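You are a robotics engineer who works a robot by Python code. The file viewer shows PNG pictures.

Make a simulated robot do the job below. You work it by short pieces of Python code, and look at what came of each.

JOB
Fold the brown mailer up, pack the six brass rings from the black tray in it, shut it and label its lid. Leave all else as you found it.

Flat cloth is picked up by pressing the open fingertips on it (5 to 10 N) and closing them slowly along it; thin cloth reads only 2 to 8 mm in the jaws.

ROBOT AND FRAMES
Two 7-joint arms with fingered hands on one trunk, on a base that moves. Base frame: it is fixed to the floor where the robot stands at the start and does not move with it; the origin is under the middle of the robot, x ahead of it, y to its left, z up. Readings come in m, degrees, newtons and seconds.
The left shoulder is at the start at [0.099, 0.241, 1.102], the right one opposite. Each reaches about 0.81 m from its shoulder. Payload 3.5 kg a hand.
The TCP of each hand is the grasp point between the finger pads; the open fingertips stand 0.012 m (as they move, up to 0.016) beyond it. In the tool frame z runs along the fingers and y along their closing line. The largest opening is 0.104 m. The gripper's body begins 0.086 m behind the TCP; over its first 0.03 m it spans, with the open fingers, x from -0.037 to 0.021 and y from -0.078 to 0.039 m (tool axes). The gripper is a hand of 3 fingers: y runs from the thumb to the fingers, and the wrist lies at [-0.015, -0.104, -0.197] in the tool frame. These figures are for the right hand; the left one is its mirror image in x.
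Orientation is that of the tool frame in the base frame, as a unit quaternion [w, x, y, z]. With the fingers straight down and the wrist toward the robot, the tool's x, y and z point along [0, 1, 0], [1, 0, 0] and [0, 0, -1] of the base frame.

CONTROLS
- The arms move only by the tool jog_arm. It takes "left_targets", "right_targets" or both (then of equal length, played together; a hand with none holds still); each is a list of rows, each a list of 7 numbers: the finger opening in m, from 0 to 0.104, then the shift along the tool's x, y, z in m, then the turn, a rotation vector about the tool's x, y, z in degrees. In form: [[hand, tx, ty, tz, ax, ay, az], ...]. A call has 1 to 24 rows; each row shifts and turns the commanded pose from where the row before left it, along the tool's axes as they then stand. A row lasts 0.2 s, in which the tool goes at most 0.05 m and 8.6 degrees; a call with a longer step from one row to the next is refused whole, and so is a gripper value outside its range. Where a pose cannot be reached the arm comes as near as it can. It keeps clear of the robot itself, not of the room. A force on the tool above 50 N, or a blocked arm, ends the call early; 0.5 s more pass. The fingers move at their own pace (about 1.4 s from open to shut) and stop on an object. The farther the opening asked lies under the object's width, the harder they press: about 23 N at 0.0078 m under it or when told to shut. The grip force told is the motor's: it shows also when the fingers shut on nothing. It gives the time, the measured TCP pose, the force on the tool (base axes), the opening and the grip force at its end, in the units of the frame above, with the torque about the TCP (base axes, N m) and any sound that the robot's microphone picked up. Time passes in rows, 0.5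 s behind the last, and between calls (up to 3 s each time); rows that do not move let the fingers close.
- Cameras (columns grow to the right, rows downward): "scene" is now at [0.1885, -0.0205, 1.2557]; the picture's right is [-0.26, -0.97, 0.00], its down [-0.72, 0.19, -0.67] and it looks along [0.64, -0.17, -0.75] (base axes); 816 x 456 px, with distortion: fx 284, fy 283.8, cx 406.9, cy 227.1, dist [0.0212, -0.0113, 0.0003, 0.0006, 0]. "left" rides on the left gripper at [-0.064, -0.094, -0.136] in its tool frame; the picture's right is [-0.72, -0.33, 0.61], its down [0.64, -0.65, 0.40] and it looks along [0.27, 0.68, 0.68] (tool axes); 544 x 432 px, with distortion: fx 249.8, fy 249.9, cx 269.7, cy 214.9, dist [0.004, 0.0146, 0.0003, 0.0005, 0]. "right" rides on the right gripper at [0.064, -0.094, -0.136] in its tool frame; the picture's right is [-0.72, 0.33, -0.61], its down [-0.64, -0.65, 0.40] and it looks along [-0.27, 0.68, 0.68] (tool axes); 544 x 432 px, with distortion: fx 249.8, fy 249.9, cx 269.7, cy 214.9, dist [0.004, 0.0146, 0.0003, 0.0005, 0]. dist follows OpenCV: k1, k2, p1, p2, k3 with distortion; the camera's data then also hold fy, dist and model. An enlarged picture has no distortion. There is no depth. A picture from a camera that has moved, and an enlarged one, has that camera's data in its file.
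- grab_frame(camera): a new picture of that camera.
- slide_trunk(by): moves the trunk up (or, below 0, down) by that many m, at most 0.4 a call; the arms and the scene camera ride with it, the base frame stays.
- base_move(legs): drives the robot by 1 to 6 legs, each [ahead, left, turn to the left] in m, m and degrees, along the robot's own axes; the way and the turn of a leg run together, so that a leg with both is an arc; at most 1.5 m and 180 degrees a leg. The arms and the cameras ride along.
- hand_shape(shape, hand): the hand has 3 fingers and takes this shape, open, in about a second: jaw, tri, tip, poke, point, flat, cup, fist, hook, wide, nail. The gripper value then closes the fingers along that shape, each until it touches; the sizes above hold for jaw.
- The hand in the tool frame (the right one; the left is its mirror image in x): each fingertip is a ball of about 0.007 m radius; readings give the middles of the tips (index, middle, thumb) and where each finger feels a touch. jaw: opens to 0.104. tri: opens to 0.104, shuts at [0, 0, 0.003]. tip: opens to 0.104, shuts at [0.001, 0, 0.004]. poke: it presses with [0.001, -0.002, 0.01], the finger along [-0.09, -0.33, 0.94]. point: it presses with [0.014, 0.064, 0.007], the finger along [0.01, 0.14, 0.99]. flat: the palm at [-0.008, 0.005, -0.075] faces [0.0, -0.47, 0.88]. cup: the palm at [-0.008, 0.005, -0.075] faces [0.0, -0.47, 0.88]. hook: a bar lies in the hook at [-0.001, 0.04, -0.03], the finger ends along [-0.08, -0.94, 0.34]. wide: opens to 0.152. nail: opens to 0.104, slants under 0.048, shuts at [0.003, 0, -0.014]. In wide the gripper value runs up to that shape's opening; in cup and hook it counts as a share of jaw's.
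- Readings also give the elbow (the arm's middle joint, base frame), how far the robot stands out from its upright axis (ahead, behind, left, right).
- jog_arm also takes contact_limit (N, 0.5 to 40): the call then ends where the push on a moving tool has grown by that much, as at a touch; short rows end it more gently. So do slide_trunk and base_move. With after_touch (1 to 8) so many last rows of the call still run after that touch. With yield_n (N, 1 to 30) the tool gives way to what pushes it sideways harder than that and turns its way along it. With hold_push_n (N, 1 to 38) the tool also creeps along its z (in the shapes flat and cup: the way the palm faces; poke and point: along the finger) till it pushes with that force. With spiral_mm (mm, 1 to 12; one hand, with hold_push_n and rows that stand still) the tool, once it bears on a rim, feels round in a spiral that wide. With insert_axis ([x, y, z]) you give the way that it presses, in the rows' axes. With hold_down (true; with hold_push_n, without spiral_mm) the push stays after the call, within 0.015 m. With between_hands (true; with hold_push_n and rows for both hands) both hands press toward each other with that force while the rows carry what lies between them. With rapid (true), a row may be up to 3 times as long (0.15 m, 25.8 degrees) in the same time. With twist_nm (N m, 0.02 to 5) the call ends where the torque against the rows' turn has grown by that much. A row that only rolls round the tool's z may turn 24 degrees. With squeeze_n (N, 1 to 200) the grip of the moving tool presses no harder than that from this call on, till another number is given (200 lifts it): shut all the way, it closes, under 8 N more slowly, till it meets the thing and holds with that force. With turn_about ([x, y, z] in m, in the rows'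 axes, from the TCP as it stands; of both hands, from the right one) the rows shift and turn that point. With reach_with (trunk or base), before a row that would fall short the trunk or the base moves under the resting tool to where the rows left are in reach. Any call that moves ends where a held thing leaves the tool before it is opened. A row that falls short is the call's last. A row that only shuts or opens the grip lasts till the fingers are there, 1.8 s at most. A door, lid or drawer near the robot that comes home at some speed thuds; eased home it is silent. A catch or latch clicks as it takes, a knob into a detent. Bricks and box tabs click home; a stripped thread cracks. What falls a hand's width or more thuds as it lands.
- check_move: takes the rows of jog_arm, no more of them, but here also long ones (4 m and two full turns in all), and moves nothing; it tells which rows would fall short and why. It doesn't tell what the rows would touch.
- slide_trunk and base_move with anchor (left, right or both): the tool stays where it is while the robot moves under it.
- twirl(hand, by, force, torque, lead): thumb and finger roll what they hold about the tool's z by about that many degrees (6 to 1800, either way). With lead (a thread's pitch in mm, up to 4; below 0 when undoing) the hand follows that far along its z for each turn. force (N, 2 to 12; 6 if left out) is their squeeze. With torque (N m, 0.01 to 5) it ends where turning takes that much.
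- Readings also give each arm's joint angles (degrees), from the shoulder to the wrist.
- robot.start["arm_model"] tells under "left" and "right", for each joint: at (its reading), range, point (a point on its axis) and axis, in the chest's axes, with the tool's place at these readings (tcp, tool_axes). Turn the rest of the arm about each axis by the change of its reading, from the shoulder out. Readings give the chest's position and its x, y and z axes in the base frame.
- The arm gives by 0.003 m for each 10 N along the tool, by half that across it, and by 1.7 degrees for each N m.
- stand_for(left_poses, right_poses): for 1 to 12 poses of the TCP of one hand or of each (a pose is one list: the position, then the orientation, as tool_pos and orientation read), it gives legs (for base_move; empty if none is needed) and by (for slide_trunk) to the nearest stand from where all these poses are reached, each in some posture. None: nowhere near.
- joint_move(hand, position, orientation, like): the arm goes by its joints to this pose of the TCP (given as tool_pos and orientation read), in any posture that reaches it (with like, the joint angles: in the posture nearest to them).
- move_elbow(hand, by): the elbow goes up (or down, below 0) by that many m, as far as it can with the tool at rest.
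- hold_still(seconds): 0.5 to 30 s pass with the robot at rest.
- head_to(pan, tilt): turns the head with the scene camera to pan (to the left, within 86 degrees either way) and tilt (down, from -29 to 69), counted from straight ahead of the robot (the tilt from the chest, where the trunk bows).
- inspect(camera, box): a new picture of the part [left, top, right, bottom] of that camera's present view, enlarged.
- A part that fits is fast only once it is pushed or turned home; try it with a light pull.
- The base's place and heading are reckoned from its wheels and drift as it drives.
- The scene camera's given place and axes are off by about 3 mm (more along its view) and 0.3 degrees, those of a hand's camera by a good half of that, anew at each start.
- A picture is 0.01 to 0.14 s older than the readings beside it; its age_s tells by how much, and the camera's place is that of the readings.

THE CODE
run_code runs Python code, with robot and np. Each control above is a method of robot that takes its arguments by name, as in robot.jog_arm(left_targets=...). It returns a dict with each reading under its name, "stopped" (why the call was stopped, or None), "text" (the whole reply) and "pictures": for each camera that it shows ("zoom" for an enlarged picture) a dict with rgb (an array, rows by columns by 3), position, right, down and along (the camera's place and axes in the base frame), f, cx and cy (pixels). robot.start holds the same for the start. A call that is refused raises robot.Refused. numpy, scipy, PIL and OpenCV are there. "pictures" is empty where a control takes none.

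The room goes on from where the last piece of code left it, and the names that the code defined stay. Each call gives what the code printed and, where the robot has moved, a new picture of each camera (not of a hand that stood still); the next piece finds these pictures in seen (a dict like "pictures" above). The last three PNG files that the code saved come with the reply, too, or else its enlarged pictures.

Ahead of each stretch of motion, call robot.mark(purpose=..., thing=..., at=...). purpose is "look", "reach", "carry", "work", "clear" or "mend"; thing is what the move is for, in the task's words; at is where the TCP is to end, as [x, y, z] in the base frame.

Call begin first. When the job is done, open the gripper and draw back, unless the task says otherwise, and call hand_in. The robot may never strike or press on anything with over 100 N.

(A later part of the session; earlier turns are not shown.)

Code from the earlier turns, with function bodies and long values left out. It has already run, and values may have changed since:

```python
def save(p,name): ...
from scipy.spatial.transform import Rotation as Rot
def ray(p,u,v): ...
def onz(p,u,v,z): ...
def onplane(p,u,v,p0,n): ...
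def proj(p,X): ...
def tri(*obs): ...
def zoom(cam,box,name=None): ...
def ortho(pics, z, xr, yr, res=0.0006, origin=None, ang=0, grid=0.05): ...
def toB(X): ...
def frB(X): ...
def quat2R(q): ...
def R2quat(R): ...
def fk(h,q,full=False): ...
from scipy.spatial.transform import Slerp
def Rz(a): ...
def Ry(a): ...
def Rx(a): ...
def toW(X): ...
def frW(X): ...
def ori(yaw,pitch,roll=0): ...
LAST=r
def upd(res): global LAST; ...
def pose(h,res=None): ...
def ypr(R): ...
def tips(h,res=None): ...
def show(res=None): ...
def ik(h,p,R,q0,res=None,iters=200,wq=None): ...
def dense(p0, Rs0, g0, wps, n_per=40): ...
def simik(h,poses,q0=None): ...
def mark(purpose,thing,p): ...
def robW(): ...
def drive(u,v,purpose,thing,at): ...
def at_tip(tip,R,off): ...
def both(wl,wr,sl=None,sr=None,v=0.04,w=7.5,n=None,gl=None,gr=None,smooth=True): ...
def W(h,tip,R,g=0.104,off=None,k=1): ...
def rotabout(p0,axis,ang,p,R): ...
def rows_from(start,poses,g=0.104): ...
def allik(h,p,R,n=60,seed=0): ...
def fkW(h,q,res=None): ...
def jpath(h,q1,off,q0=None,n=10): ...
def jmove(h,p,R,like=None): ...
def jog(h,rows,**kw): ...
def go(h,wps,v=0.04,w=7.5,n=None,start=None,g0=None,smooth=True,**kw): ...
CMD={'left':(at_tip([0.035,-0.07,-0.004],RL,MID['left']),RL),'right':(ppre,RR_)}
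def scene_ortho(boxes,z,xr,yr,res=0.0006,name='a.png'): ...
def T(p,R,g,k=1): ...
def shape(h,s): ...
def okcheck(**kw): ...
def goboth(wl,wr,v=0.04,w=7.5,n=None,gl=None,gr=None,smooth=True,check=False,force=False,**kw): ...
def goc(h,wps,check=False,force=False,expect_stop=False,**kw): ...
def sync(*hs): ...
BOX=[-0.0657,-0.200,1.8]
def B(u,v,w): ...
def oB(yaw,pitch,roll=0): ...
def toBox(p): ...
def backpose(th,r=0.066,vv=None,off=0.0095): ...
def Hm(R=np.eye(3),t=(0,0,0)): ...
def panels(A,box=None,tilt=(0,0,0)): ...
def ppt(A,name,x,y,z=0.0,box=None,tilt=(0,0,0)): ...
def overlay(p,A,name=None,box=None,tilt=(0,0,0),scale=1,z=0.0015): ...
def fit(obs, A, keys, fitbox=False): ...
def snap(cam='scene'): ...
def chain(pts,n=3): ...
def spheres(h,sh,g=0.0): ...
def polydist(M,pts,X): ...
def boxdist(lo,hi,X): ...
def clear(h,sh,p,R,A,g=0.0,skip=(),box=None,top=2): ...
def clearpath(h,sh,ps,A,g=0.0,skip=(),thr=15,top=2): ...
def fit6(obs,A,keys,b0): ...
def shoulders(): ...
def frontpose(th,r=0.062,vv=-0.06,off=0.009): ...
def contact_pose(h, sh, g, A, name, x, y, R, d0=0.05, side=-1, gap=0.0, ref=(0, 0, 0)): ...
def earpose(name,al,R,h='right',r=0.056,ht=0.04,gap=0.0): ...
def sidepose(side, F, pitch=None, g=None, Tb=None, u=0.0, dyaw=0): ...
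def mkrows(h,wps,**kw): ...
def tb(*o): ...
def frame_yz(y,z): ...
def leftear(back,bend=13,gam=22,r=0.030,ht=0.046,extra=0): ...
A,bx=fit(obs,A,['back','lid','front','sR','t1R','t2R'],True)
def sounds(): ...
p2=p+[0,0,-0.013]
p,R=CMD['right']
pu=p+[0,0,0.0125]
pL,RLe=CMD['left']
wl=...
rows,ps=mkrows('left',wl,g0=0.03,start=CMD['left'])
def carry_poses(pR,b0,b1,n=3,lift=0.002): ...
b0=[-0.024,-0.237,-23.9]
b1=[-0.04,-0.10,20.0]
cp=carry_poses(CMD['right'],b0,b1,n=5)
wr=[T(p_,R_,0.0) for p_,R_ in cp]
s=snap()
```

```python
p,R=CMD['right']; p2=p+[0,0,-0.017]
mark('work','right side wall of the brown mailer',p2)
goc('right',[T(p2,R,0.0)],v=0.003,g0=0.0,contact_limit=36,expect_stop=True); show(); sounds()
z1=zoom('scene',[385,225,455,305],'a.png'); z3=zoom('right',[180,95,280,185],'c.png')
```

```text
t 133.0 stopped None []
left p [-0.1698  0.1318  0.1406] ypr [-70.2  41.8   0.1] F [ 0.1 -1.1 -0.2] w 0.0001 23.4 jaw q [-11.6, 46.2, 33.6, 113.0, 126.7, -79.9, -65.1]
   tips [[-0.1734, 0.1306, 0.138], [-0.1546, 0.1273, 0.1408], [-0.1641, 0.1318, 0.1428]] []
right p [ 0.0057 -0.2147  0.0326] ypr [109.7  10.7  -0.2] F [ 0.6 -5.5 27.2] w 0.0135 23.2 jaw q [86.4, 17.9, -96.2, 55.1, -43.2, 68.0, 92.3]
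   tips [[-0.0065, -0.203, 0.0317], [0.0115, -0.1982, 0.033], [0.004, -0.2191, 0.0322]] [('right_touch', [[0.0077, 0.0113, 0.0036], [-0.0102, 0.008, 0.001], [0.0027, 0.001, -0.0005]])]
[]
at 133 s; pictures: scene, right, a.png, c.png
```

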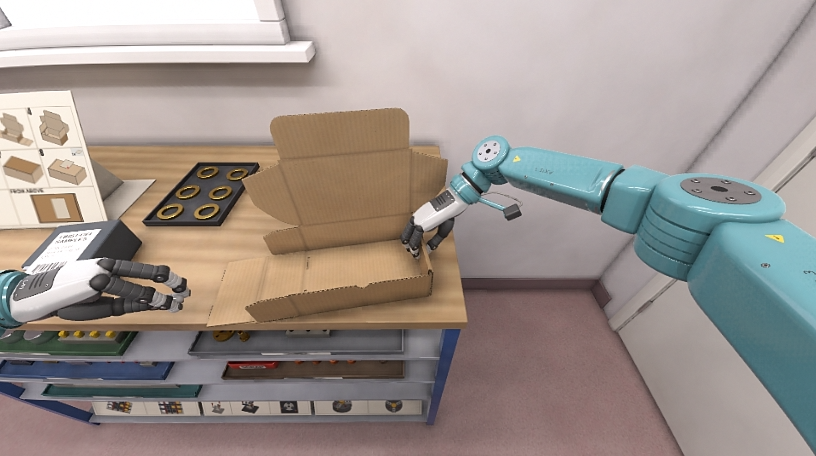

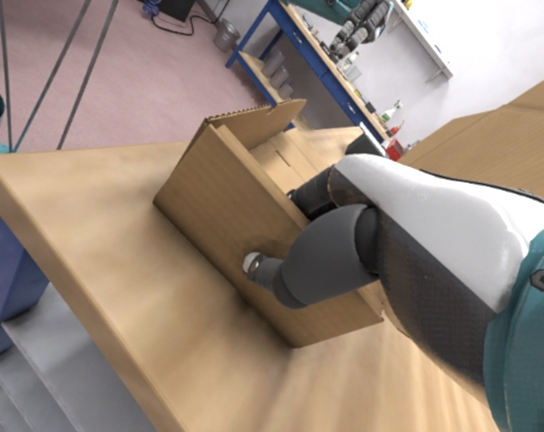

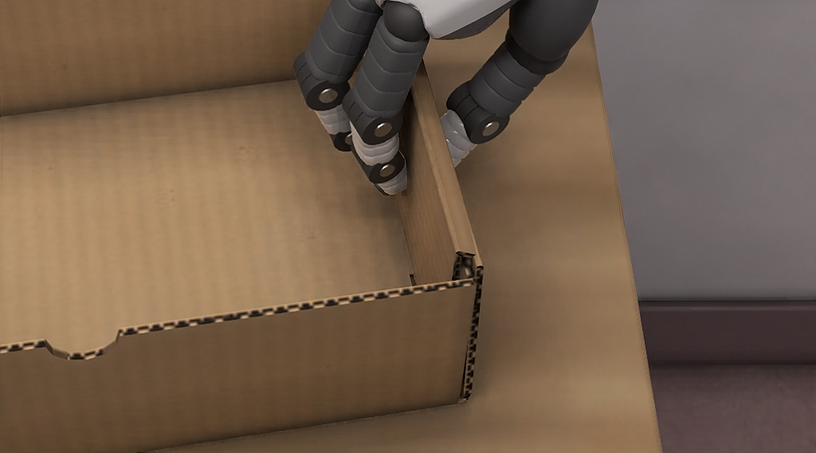

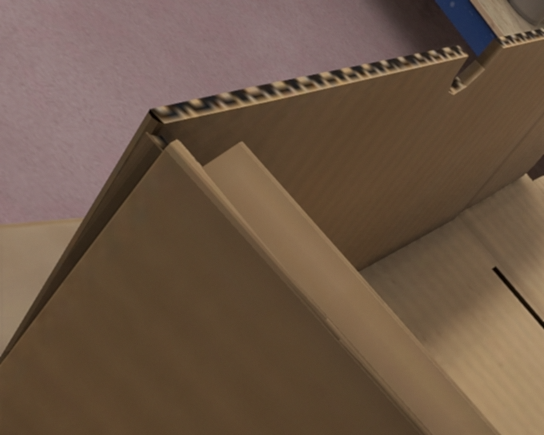

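```python
print(LAST['text'])
z1=zoom('scene',[412,262,440,286],'a.png'); z2=zoom('scene',[400,235,440,300],'b.png'); z3=zoom('left',[290,120,420,230],'c.png')
```

```text
time_s: 133.0
left_tool_pos: [0.5216, -0.2018, 1.0461]
left_orientation: [0.355, 0.929, 0.097, 0.038]
left_wrist_force: [0.0, -1.1, -0.2]
left_torque: [0.02, -0.03, 0.0]
left_gripper_width: 0.0001
left_finger_force: 23.4
left_shape: jaw
left_fingertips: [[-0.0038, -0.0018, 0.0019], [0.0127, 0.0071, 0.0061], [0.0053, 0.0029, -0.0004]]
left_joint angles: [-11.6, 46.2, 33.6, 113.0, 126.7, -79.9, -65.1]
left_elbow: [0.2284, 0.0023, 1.03]
right_tool_pos: [0.6484, -0.5689, 0.9381]
right_orientation: [-0.008, -0.103, 0.99, 0.093]
right_wrist_force: [-0.1, -5.5, 27.2]
right_torque: [0.1, 0.15, -0.01]
right_gripper_width: 0.0135
right_finger_force: 23.2
right_shape: jaw
right_fingertips: [[0.0075, 0.0147, 0.0037], [-0.011, 0.0134, 0.0022], [0.0031, -0.0036, -0.0003]]
right_touch: [[0.0077, 0.0113, 0.0036], [-0.0102, 0.008, 0.001], [0.0027, 0.001, -0.0005]]
right_joint angles: [86.4, 17.9, -96.2, 55.1, -43.2, 68.0, 92.3]
right_elbow: [0.4451, -0.8119, 1.175]
right joints allow a turn about the tool's z of: [60.0, -20.0]
trunk travel left (down, up): [-0.325, 0.429]
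robot x, y, heading: [0.139, -0.4627, -8.1]
stands out: [0.631, 0.24, 0.564, 0.375]
chest position: [0.1765, -0.4684, 1.2312]
chest axes: [[0.9844, -0.1403, -0.1066], [0.1411, 0.99, 0.0004], [0.1055, -0.0154, 0.9943]]
head pan, tilt: [-0.1, 45.0]
at 133 s; pictures: a.png, b.png, c.png
```

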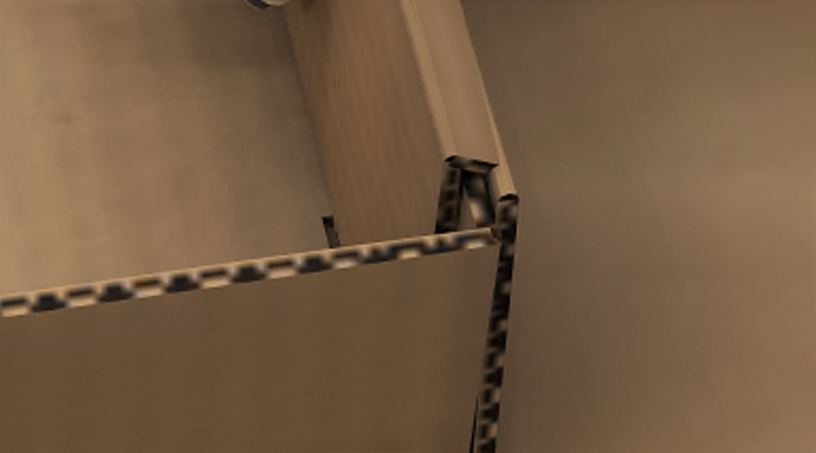

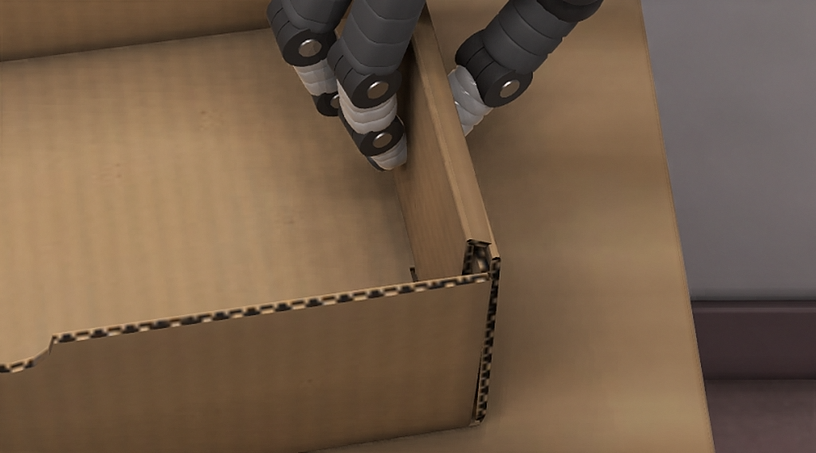

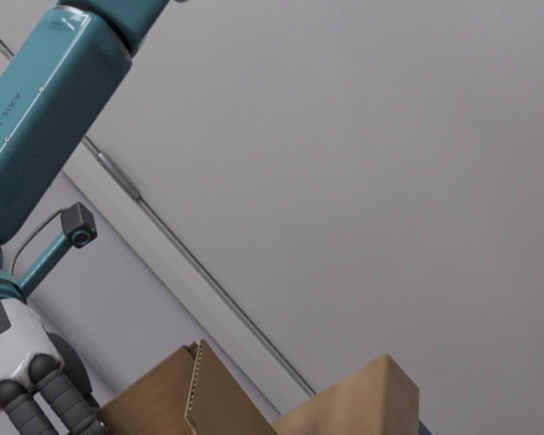

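```python
p,R=CMD['right']; pu=p+[0,0,0.017]
wr=[T(pu,R,0.0),T(pu+[-0.010,0,0.001],Rz(3)@R,0.0),T(pu+[-0.016,0.002,0.0],Rz(11)@R,0.0)]
mark('carry','brown mailer',wr[-1][0])
goc('right',wr,v=0.008,w=3,g0=0.0); show(); sounds()
s=snap(); z1=zoom('scene',[190,200,470,360],'a.png')
```

```text
t 136.1 stopped None []
left p [-0.1686  0.1315  0.1395] ypr [-70.2  41.8   0.1] F [0.2 0.5 1. ] w 0.0001 23.0 jaw q [-11.5, 46.2, 33.6, 113.1, 126.8, -79.9, -65.0]
   tips [[-0.1722, 0.133, 0.1348], [-0.1535, 0.1265, 0.1412], [-0.1618, 0.1306, 0.1422]] []
right p [-0.0135 -0.2144  0.0347] ypr [120.8   9.9  -0.1] F [1.1 1.1 2. ] w 0.012 23.1 jaw q [86.9, 15.0, -96.3, 52.9, -43.7, 76.1, 85.8]
   tips [[-0.0277, -0.2053, 0.0336], [-0.0106, -0.1975, 0.0342], [-0.0151, -0.2197, 0.0345]] [('right_touch', [[0.0078, 0.0111, 0.0031], [-0.0104, 0.0067, 0.0012], [0.0029, 0.0003, 0.001]])]
[]
at 136 s; pictures: scene, right, a.png
```

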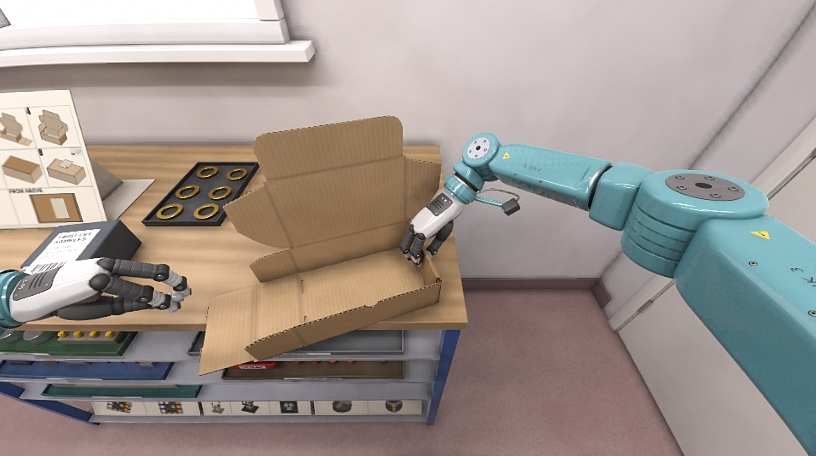

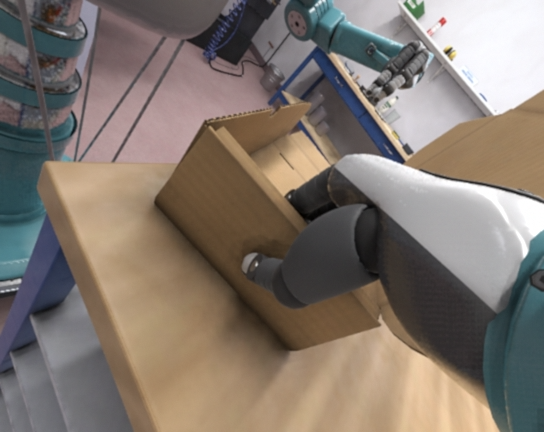

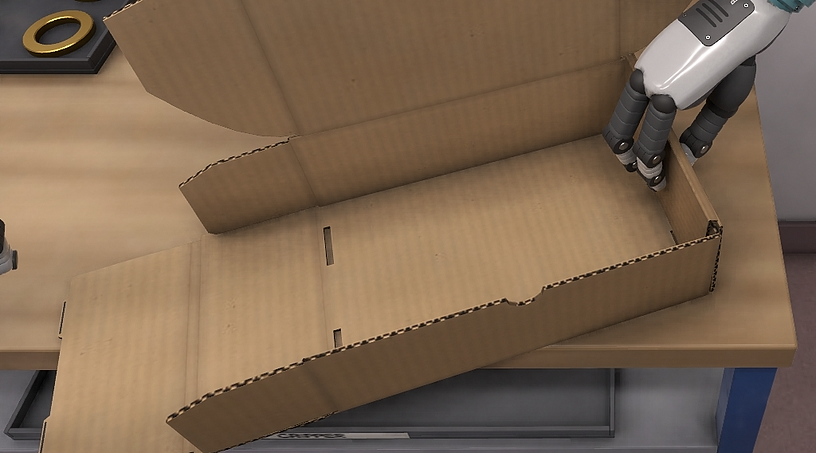

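```python
sr=snap('right')
obs=[(z1,328,246,'base',.0415,.1165),(z1,71,277,'t2L',.0725,.0755),(z1,204,235,'sL',.0795,.078),(z1,721,233,'front',-.077,-.1195,0),(z1,711,292,'front',0,-.1195,-.0015),(z1,543,291,'front',-.077,-.011,0),(z1,506,301,'front',-.077,.011,0),
 (z1,180,187,'ebL',.06,.074,0),(z1,298,137,'back',.0775,.1115),(z1,167,420,'efL',-.06,.074,0),(z1,104,20,'dL',.1225,.0685),(sr,292,350,'sR',.0795,0,-.0015),(sr,156,204,'sR',-.08,0,-.0015),(sr,209,126,'sR',-.08,-.078,-.0015)]
A,bx=fit(obs,A,['back','lid','front','ebL','sR'],True); BOX[:]=[float(x) for x in bx]
print([toBox(t).round(4) for t in tips('right')])
overlay(z1,A,'a.png',z=0)
def handdist(pl,Rl,gl,pr,Rr,gr,shl='jaw',shr='jaw'):
    nl,Xl=spheres('left',shl,gl); nr,Xr=spheres('right',shr,gr); Cl=Xl[:,:3]@Rl.T+pl; Cr=Xr[:,:3]@Rr.T+pr
    D=np.linalg.norm(Cl[:,None]-Cr[None],axis=-1)-Xl[:,3][:,None]-Xr[:,3][None]; i,j=np.unravel_index(D.argmin(),D.shape); return round(D[i,j]*1000),nl[i],nr[j]
for yaw,pit,lean in ((-90,20,20),(-90,15,25),(-80,15,20),(-70,20,12)):
    Rp=Rz(BOX[2])@Ry(-lean)@ori(yaw,pit); pp=B(-0.05,-0.1175,0.0895)-Rp@[0.002,0.006,0.004]
    print(yaw,pit,lean,handdist(pp,Rp,0.0,*pose('right'),0.01),toBox(pp+Rp@[0.015,-0.104,-0.197]).round(3),ik('left',pp,Rp,LAST['left_joint angles'])[:2],clear('left','jaw',pp,Rp,A,top=3))
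```

```text
{'back': 89.1, 'lid': 1.2, 'front': 85.8, 'ebL': 2.1, 'sR': 88.7, 'u_mm': -56.2, 'v_mm': -96.4, 'ang': 18.8} res [0.3, 0.6, 1.3, 1.5, -2.5, 1.6, -1.0, 3.0, -3.2, 4.3, 1.3, -1.7, 0.3, -0.1, -0.3, -0.0, 3.8, -0.3, 0.9, -1.1, 1.0, 0.2, 2.8, 0.3, 0.3, -1.8, 1.0, 3.7]
[array([-0.0081, -0.1123,  0.0346]), array([ 0.0106, -0.1105,  0.0352]), array([-0.0009, -0.13  ,  0.0355])]
-90 20 20 (15, 'mid', 'idx') [-0.09   0.055  0.236] (array([ 37.8346,  16.3187, -43.3519, 121.1934,  37.7021, -68.4453, -19.2072]), np.float64(1.3261111724001226e-05)) [(-1, 't1R', 'idx'), (-1, 't2R', 'idx'), (4, 'sR', 'idx')]
-90 15 25 (15, 'mid', 'idx') [-0.108  0.041  0.245] (array([ 39.6942,  14.162 , -46.6901, 122.4796,  30.0116, -74.4009, -17.4211]), np.float64(3.7408293054174654e-06)) [(-1, 't1R', 'idx'), (-1, 't2R', 'idx'), (3, 'sR', 'idx')]
-80 15 20 (14, 'mid', 'idx') [-0.12   0.041  0.24 ] (array([ 35.7746,  11.6528, -45.3939, 124.0367,  22.1339, -75.6302,  -8.3485]), np.float64(4.071507806144213e-06)) [(-1, 't1R', 'idx'), (-1, 't2R', 'idx'), (3, 'sR', 'idx')]
-70 20 12 (13, 'mid', 'idx') [-0.127  0.049  0.228] (array([ 29.0076,   9.1133, -41.6073, 125.5811,  16.4982, -72.8788,  -1.4836]), np.float64(8.333891043803554e-07)) [(1, 't1R', 'idx'), (1, 't2R', 'idx'), (4, 'sR', 'idx')]
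at 138 s; pictures: a.png
```

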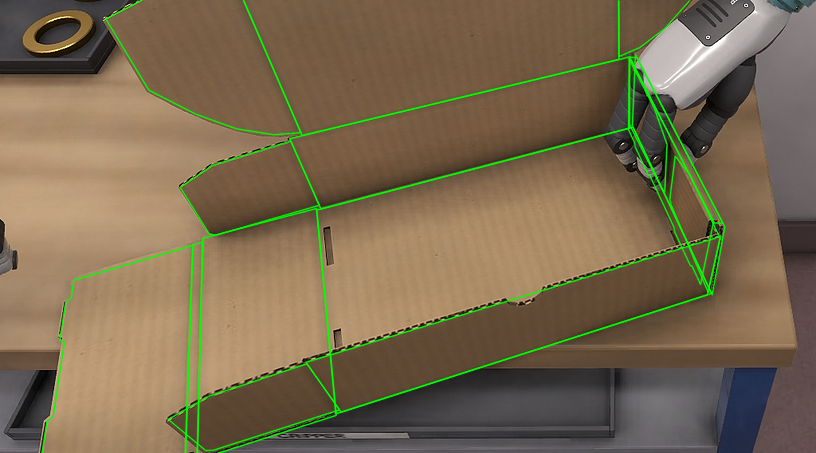

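```python
sync('left')
Rp=Rz(BOX[2])@Ry(-15)@ori(-82,14); refp=np.array([0.0,0.006,0.004])
pp=B(-0.050,-0.1185,0.090)-Rp@refp
wl=[T(B(-0.07,0.08,0.135),Slerp([0,1],Rot.from_matrix([CMD['left'][1],Rp]))(0.5).as_matrix(),0.012),T(pp+Rz(BOX[2])@[-0.005,0.03,0.03],Rp,0.012),T(pp+[0,0,0.010],Rp,0.0,k=2)]
rows,ps=mkrows('left',wl,g0=0.0,start=CMD['left']); clearpath('left','jaw',ps,A,thr=20); print(min(handdist(p_,R_,0.01,*pose('right'),0.01) for p_,R_ in ps))
mark('reach','right side wall of the brown mailer',pp)
goc('left',wl,g0=0.0); show(); print([toBox(t).round(4) for t in tips('left')])
z1=zoom('scene',[380,220,470,310],'a.png'); z2=zoom('left',[200,200,400,400],'b.png')
```

```text
left 10 [(11, 't1R', 'idx'), (11, 't2R', 'idx')]
(11, 'mid', 'idx')
t 141.4 stopped None []
left p [-0.0704 -0.2204  0.105 ] ypr [-63.1  16.6  14.6] F [0.5 0.5 0.9] w 0.0001 1.8 jaw q [45.2, 15.7, -48.4, 121.6, 33.2, -75.6, -1.1]
   tips [[-0.0718, -0.2292, 0.1011], [-0.0579, -0.2201, 0.1054], [-0.0723, -0.2133, 0.1001]] []
right p [-0.0139 -0.2148  0.0346] ypr [121.    9.8  -0. ] F [-1.2 -1.4  3.4] w 0.012 22.5 jaw q [86.7, 14.9, -96.4, 52.6, -43.8, 76.3, 85.6]
   tips [[-0.0265, -0.2048, 0.0327], [-0.011, -0.1979, 0.034], [-0.0148, -0.2186, 0.0345]] [('right_touch', [[0.0068, 0.0114, 0.0029], [-0.0097, 0.0077, 0.0033], [0.0023, 0.0008, 0.0008]])]
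[array([-0.0576, -0.1207,  0.1021]), array([-0.0415, -0.1166,  0.1064]), array([-0.0529, -0.1056,  0.1011])]
at 141 s; pictures: scene, left, a.png, b.png
```

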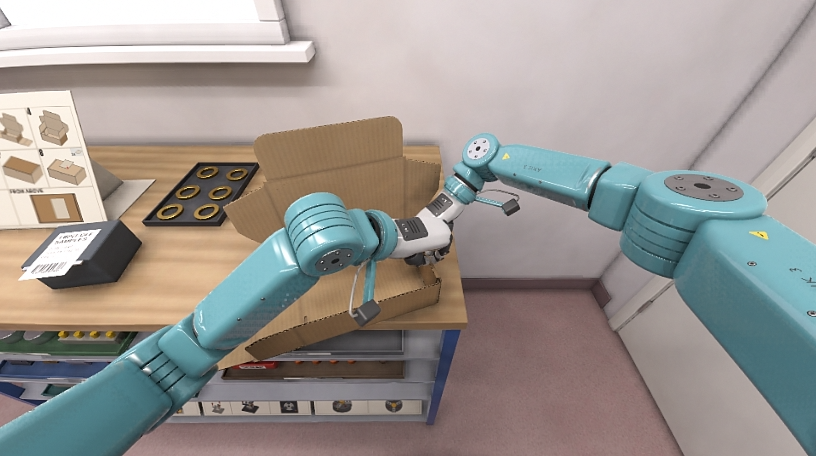

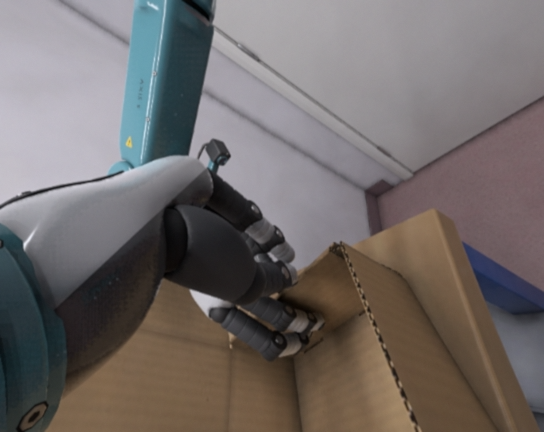

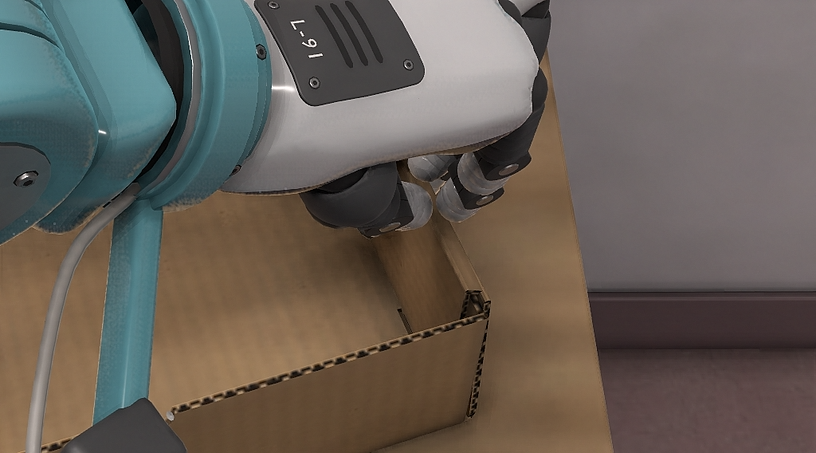

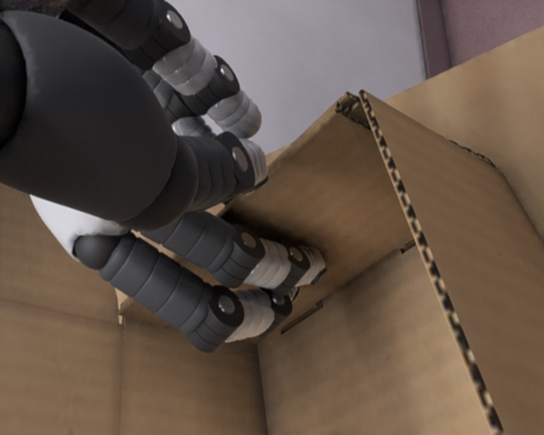

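```python
z1=zoom('left',[290,315,345,365],'a.png'); z2=zoom('left',[335,290,390,335],'b.png'); z3=zoom('left',[315,230,365,272],'c.png')
```

```text
at 141 s; pictures: a.png, b.png, c.png
```

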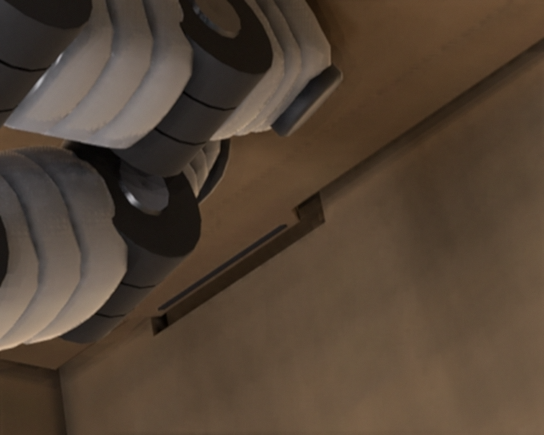

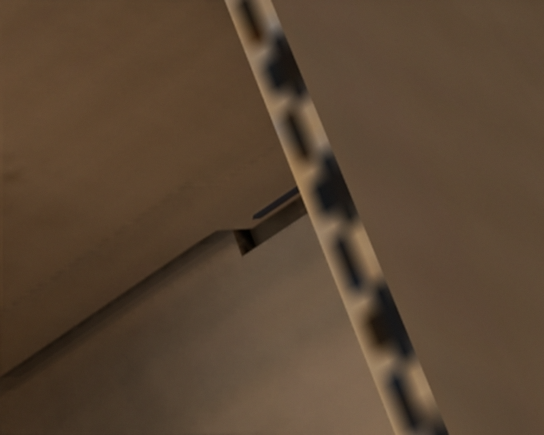

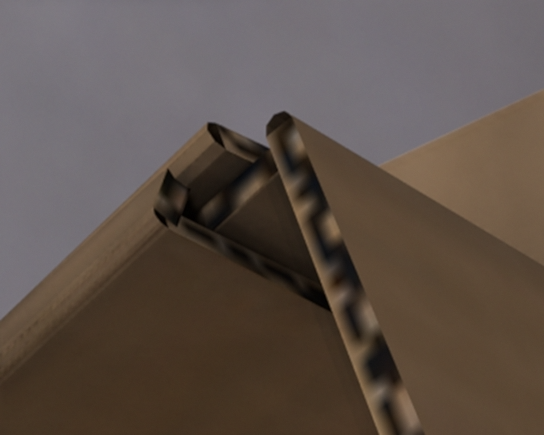

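```python
p,R=CMD['left']; p1=p+Rz(BOX[2])@[0,0.003,-0.008]; p2=p1+[0,0,-0.015]
mark('work','right side wall of the brown mailer',p2)
goc('left',[T(p1,R,0.0,k=0.6),T(p2,R,0.0)],v=0.003,g0=0.0,contact_limit=32,expect_stop=True,smooth=False); show(); sounds(); print([toBox(t).round(4) for t in tips('left')])
z1=zoom('left',[270,230,410,370],'a.png'); z2=zoom('scene',[412,262,452,300],'b.png')
```

```text
t 143.3 stopped None []
left p [-0.0682 -0.2146  0.0895] ypr [-62.9  17.2  14.9] F [ 2.   3.2 15.2] w 0.0001 5.0 jaw q [42.5, 17.3, -48.8, 121.5, 31.9, -71.8, -2.3]
   tips [[-0.071, -0.2192, 0.0849], [-0.0577, -0.2103, 0.09], [-0.0673, -0.2107, 0.0854]] [('left_touch', [[-0.0078, 0.0028, 0.0107], None, None])]
right p [-0.012  -0.2152  0.0345] ypr [121.    9.8  -0. ] F [ 0.4 -1.8  2.9] w 0.012 23.0 jaw q [86.7, 14.9, -96.4, 52.6, -43.8, 76.3, 85.6]
   tips [[-0.0246, -0.2053, 0.0326], [-0.0091, -0.1983, 0.0339], [-0.0129, -0.2191, 0.0344]] [('right_touch', [[0.0068, 0.0118, 0.0026], [-0.0104, 0.0081, 0.002], [0.0025, 0.0003, 0.0003]])]
[]
[array([-0.0536, -0.1115,  0.0859]), array([-0.0381, -0.1074,  0.091 ]), array([-0.0473, -0.1047,  0.0864])]
at 144 s; pictures: scene, left, a.png, b.png
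```

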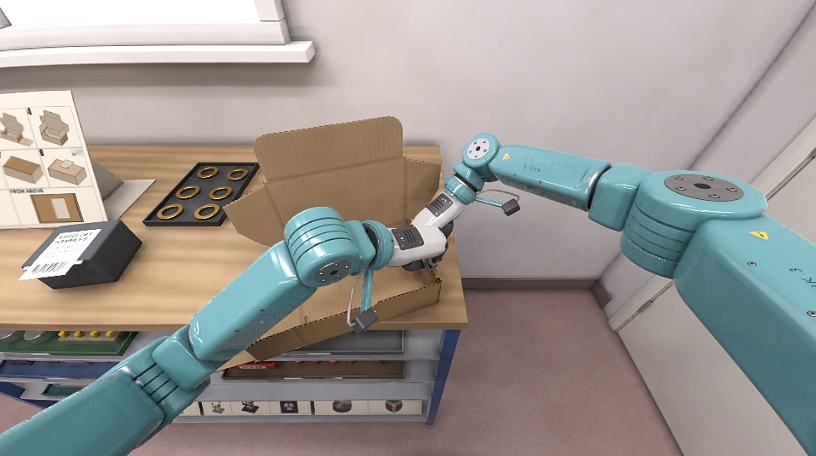

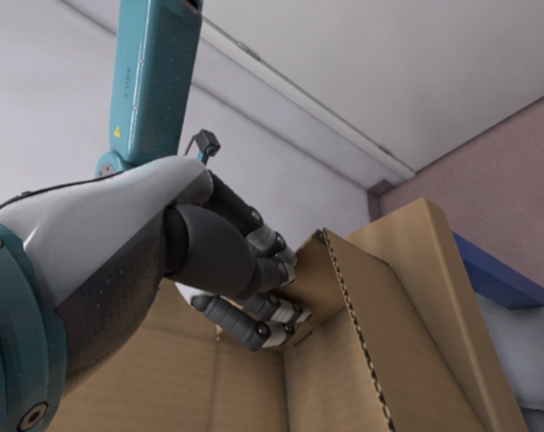

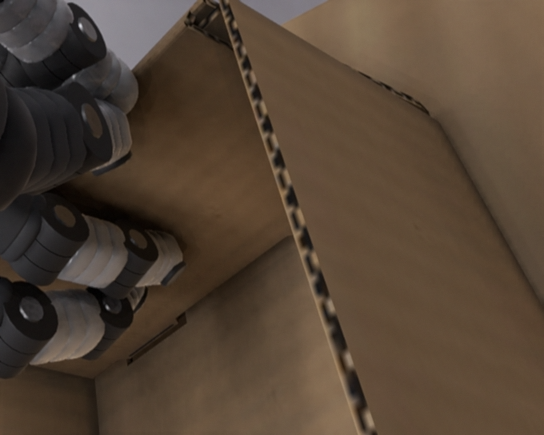

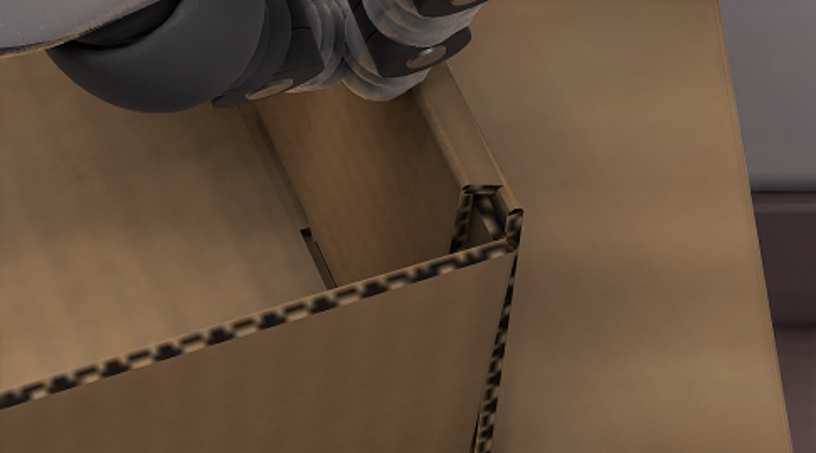

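```python
za=zoom('left',[285,315,335,360],'a.png')
mark('work','right side wall of the brown mailer',CMD['right'][0])
jog('right',[[0.0]+[0.0]*6]*3,squeeze_n=6); show(); sounds()
zb=zoom('left',[285,315,335,360],'b.png'); z2=zoom('scene',[412,262,452,300],'c.png')
```

```text
t 147.0 stopped None []
left p [-0.0684 -0.2144  0.0892] ypr [-62.9  17.2  14.9] F [ 1.4  3.3 13.6] w 0.0001 5.0 jaw q [42.5, 17.3, -48.8, 121.5, 31.9, -71.8, -2.3]
   tips [[-0.0712, -0.2189, 0.0846], [-0.0579, -0.2101, 0.0897], [-0.0683, -0.2088, 0.0849]] [('left_mean force', [2.23, 2.7, 13.89]), ('left_touch', [[-0.008, 0.0027, 0.0101], None, None])]
right p [-0.0132 -0.2131  0.035 ] ypr [121.    9.8  -0. ] F [-1.  -0.4  1.5] w 0.0154 7.1 jaw q [86.7, 14.9, -96.4, 52.7, -43.8, 76.1, 85.7]
   tips [[-0.0268, -0.2017, 0.0342], [-0.0112, -0.195, 0.0343], [-0.0122, -0.2184, 0.0345]] [('right_mean force', [-0.69, -0.92, 1.55]), ('right_touch', [[0.0072, 0.0112, 0.0028], None, [0.0014, -0.0001, 0.0009]])]
[]
at 147 s; pictures: scene, a.png, b.png, c.png
```

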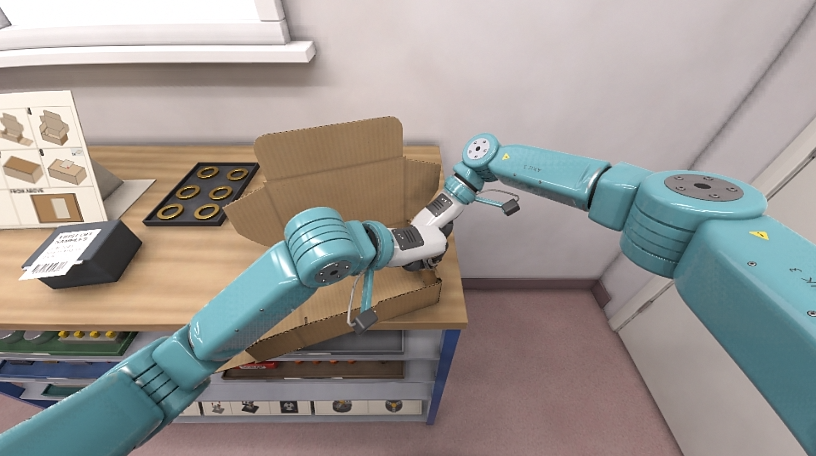

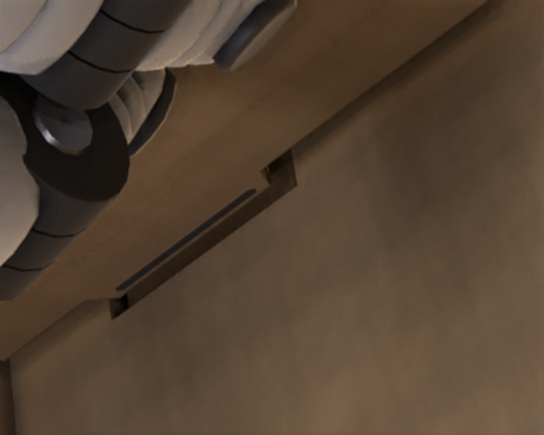

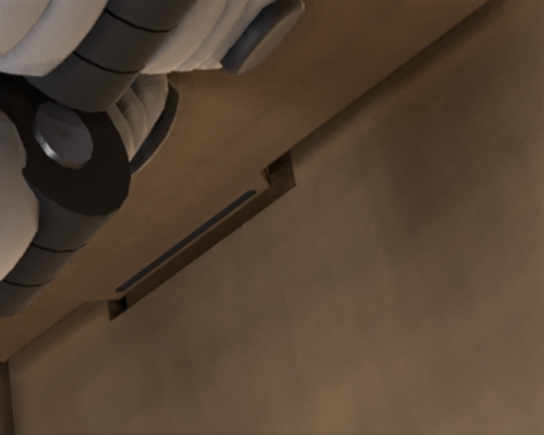

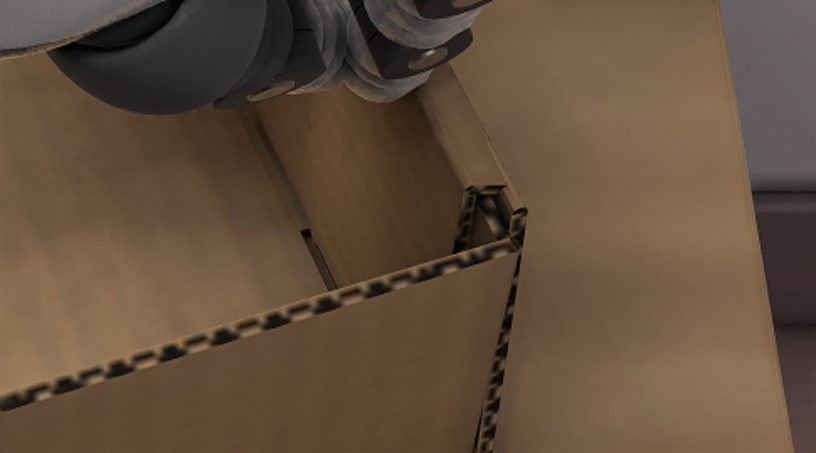

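```python
Rp2=Rz(BOX[2])@Ry(-2)@ori(-88,12); refp=np.array([0.0025,0.006,0.004])
pp=B(-0.056,-0.1215,0.0895)-Rp2@refp
print(handdist(pp,Rp2,0.0,*pose('right'),0.015),handdist(pp+[0,0,-0.005],Rp2,0.0,*pose('right'),0.015))
p,R=CMD['left']
wl=[T(p+[0,0,0.019],R,0.006,k=0.7),T(pp+[0,0,0.007],Rp2,0.006)]
mark('mend','right side wall of the brown mailer',pp)
rows,_=mkrows('left',wl,v=0.01,w=6,g0=0.006,start=CMD['left']); rows+=[[0.0]+[0.0]*6]
assert okcheck(left_targets=rows); jog('left',rows,squeeze_n=200); CMD['left']=(pp+[0,0,0.007],Rp2); show(); print([toBox(t).round(4) for t in tips('left')],[toBox(t).round(4) for t in tips('right')])
z2=zoom('scene',[400,245,460,300],'a.png'); z1=zoom('left',[250,210,410,370],'b.png')
```

```text
(22, 'mid', 'palm') (22, 'mid', 'palm')
t 153.9 stopped None []
left p [-0.075  -0.2227  0.1018] ypr [-69.2  12.6   1.8] F [-0.4  0.5  0. ] w 0.0001 23.0 jaw q [48.7, 14.5, -44.4, 112.8, 51.3, -77.5, -4.5]
   tips [[-0.0814, -0.2275, 0.0987], [-0.0627, -0.2223, 0.0992], [-0.0735, -0.2243, 0.1014]] []
right p [-0.013  -0.2145  0.0343] ypr [121.    9.8  -0. ] F [ 0.5 -0.1  2.9] w 0.0103 6.3 jaw q [86.8, 14.9, -96.3, 52.6, -43.8, 76.2, 85.6]
   tips [[-0.028, -0.2032, 0.0335], [-0.0109, -0.1965, 0.0328], [-0.0125, -0.2198, 0.0326]] [('right_touch', [[0.0081, 0.011, 0.0042], [-0.0098, 0.0073, 0.002], [0.0014, -0.0002, 0.0031]])]
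[array([-0.0661, -0.116 ,  0.0997]), array([-0.0468, -0.1171,  0.1002]), array([-0.0576, -0.1155,  0.1024])] [array([-0.0077, -0.1103,  0.0345]), array([ 0.0106, -0.1094,  0.0338]), array([ 0.0016, -0.1309,  0.0336])]
at 154 s; pictures: scene, left, a.png, b.png
```

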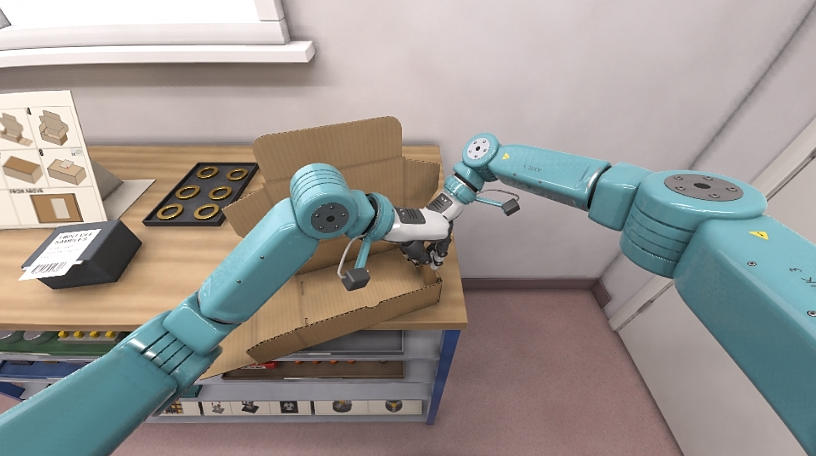

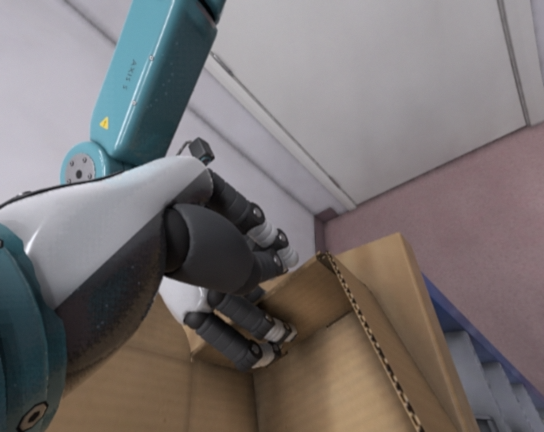

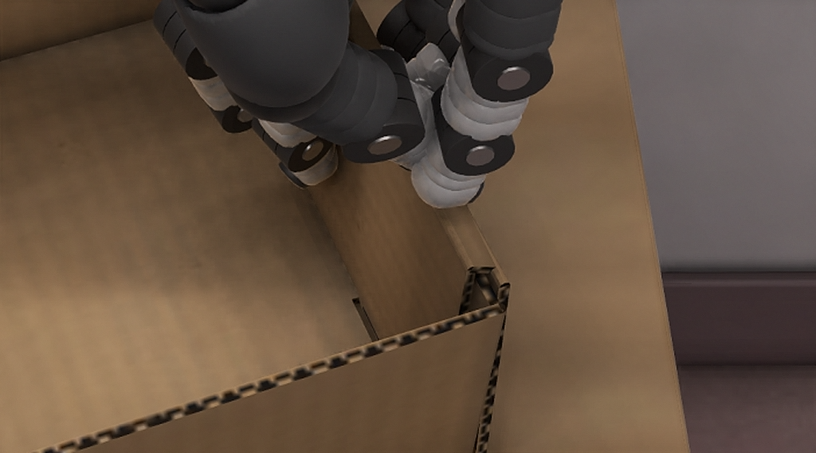

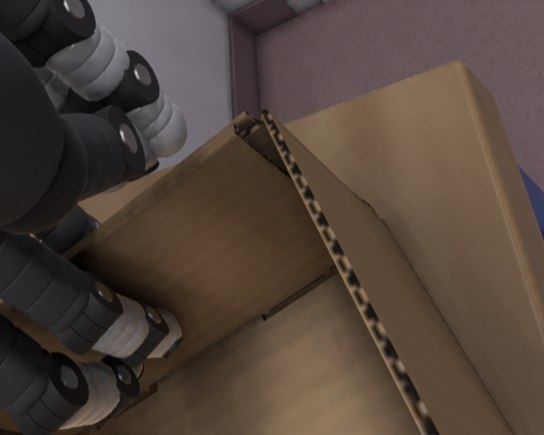

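```python
print('crest',tb((z2,472,268),(z1,237,121)),'outer top',tb((z2,506,285),(z1,247,113)))
crest=tb((z2,472,268),(z1,237,121))[0]
dv=(crest[1]-0.0025)-np.mean([toBox(t)[1] for t in tips('left')[:2]]); print(dv)
p,R=CMD['left']; p1=p+Rz(BOX[2])@[0.003,dv,-0.006]; p2=p1+[0,0,-0.019]
mark('work','right side wall of the brown mailer',p2)
goc('left',[T(p1,R,0.0,k=0.6),T(p2,R,0.0)],v=0.003,g0=0.0,contact_limit=36,expect_stop=True,smooth=False); show(); sounds(); print([toBox(t).round(4) for t in tips('left')])
z1=zoom('left',[270,230,410,370],'a.png'); z2=zoom('scene',[412,262,452,300],'b.png')
```

```text
crest (array([-0.0804, -0.1154,  0.0859]), [0.0014, 0.0014]) outer top (array([-0.081 , -0.1235,  0.0772]), [0.0011, 0.0011])
-0.0013286327585979585
t 156.9 stopped None []
left p [-0.0727 -0.2246  0.085 ] ypr [-69.   13.4   2.2] F [ 0.6  2.1 18.1] w 0.0001 5.0 jaw q [46.7, 15.0, -45.1, 111.5, 50.2, -74.3, -6.5]
   tips [[-0.0768, -0.2306, 0.0814], [-0.0616, -0.2233, 0.0839], [-0.0711, -0.2237, 0.083]] []
right p [-0.0135 -0.2146  0.0341] ypr [121.    9.8  -0. ] F [ 2.8 -0.9  0.1] w 0.0102 5.5 jaw q [86.7, 14.9, -96.4, 52.6, -43.8, 76.2, 85.7]
   tips [[-0.0285, -0.2033, 0.0333], [-0.0114, -0.1966, 0.0326], [-0.0126, -0.2208, 0.0315]] [('right_touch', [[0.0074, 0.0107, 0.0043], [-0.01, 0.0065, 0.0019], [0.0004, 0.0001, 0.0029]])]
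[]
[array([-0.0628, -0.1204,  0.0824]), array([-0.046 , -0.1184,  0.0849]), array([-0.0551, -0.1157,  0.084 ])]
at 157 s; pictures: scene, left, a.png, b.png
```

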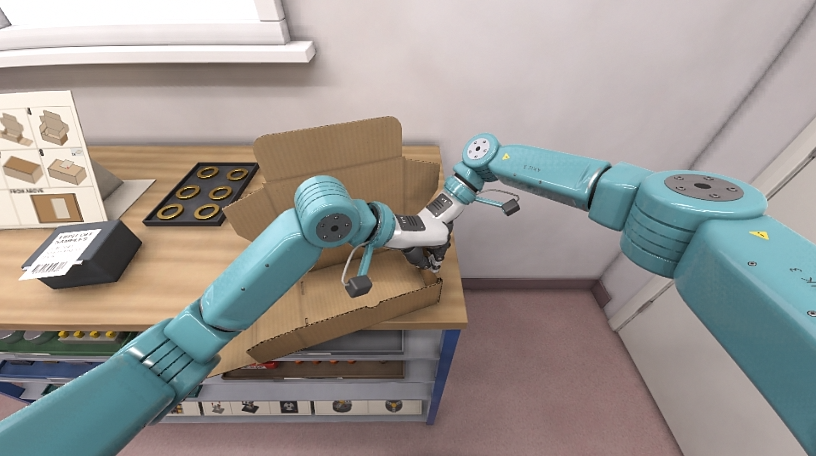

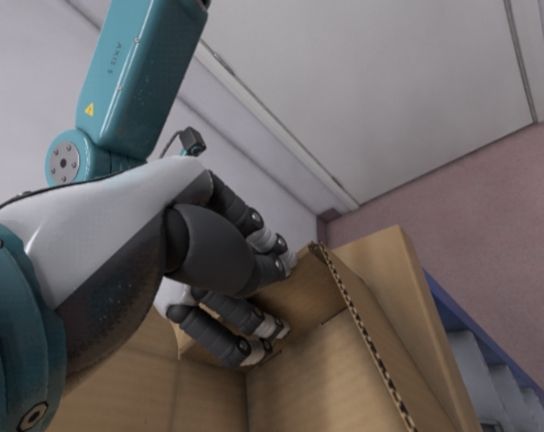

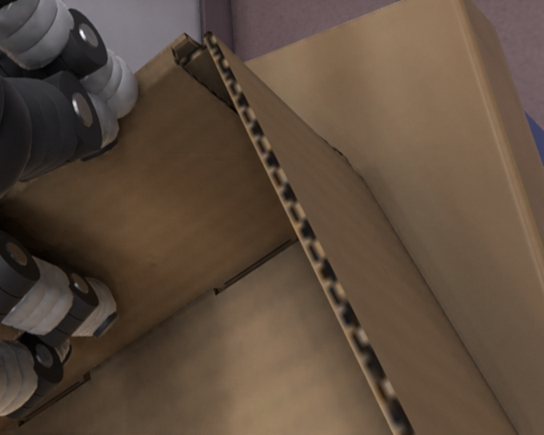

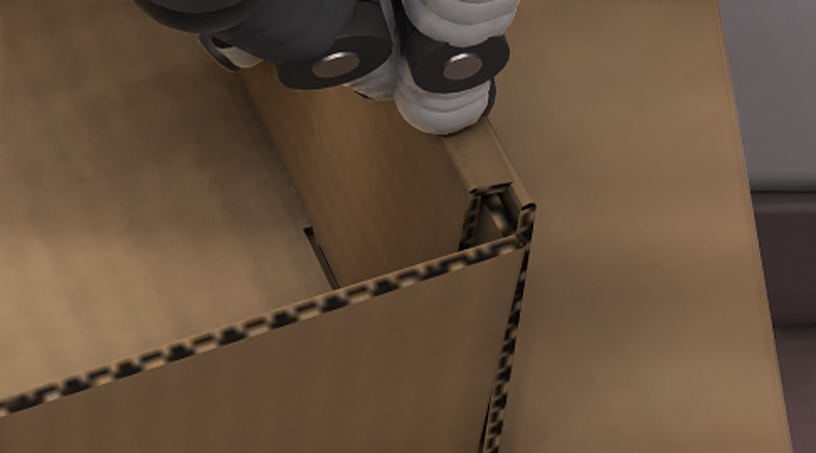

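```python
za=zoom('left',[315,285,360,330],'a.png')
p,R=CMD['left']; p2=p+[0,0,-0.007]
mark('work','right side wall of the brown mailer',p2)
goc('left',[T(p2,R,0.0)],v=0.002,g0=0.0,contact_limit=18,expect_stop=True); show(); sounds(); print([toBox(t).round(4) for t in tips('left')])
zb=zoom('left',[315,285,360,330],'b.png'); z2=zoom('scene',[412,262,452,300],'c.png')
```

```text
t 158.7 stopped None ['heard: click, click']
left p [-0.0719 -0.2251  0.0844] ypr [-69.1  14.    2. ] F [-1.1  1.5 27.3] w 0.0001 19.0 jaw q [46.4, 15.1, -45.0, 111.4, 50.3, -73.4, -6.9]
   tips [[-0.0762, -0.2281, 0.0801], [-0.0613, -0.2224, 0.0826], [-0.0703, -0.2242, 0.0824]] []
right p [-0.0148 -0.2138  0.0346] ypr [120.8   9.8  -0.1] F [ 2.1 -1.3 -0.3] w 0.0102 6.2 jaw q [86.7, 15.0, -96.4, 52.7, -43.8, 76.1, 85.7]
   tips [[-0.0295, -0.2046, 0.0332], [-0.0132, -0.1957, 0.0336], [-0.0139, -0.2199, 0.032]] [('right_touch', [[0.0078, 0.0102, 0.0045], None, [0.0009, -0.0007, 0.0029]])]
['heard: click, click']
[array([-0.0614, -0.1183,  0.0811]), array([-0.0455, -0.1177,  0.0836]), array([-0.0545, -0.1165,  0.0834])]
at 159 s; pictures: scene, a.png, b.png, c.png
```

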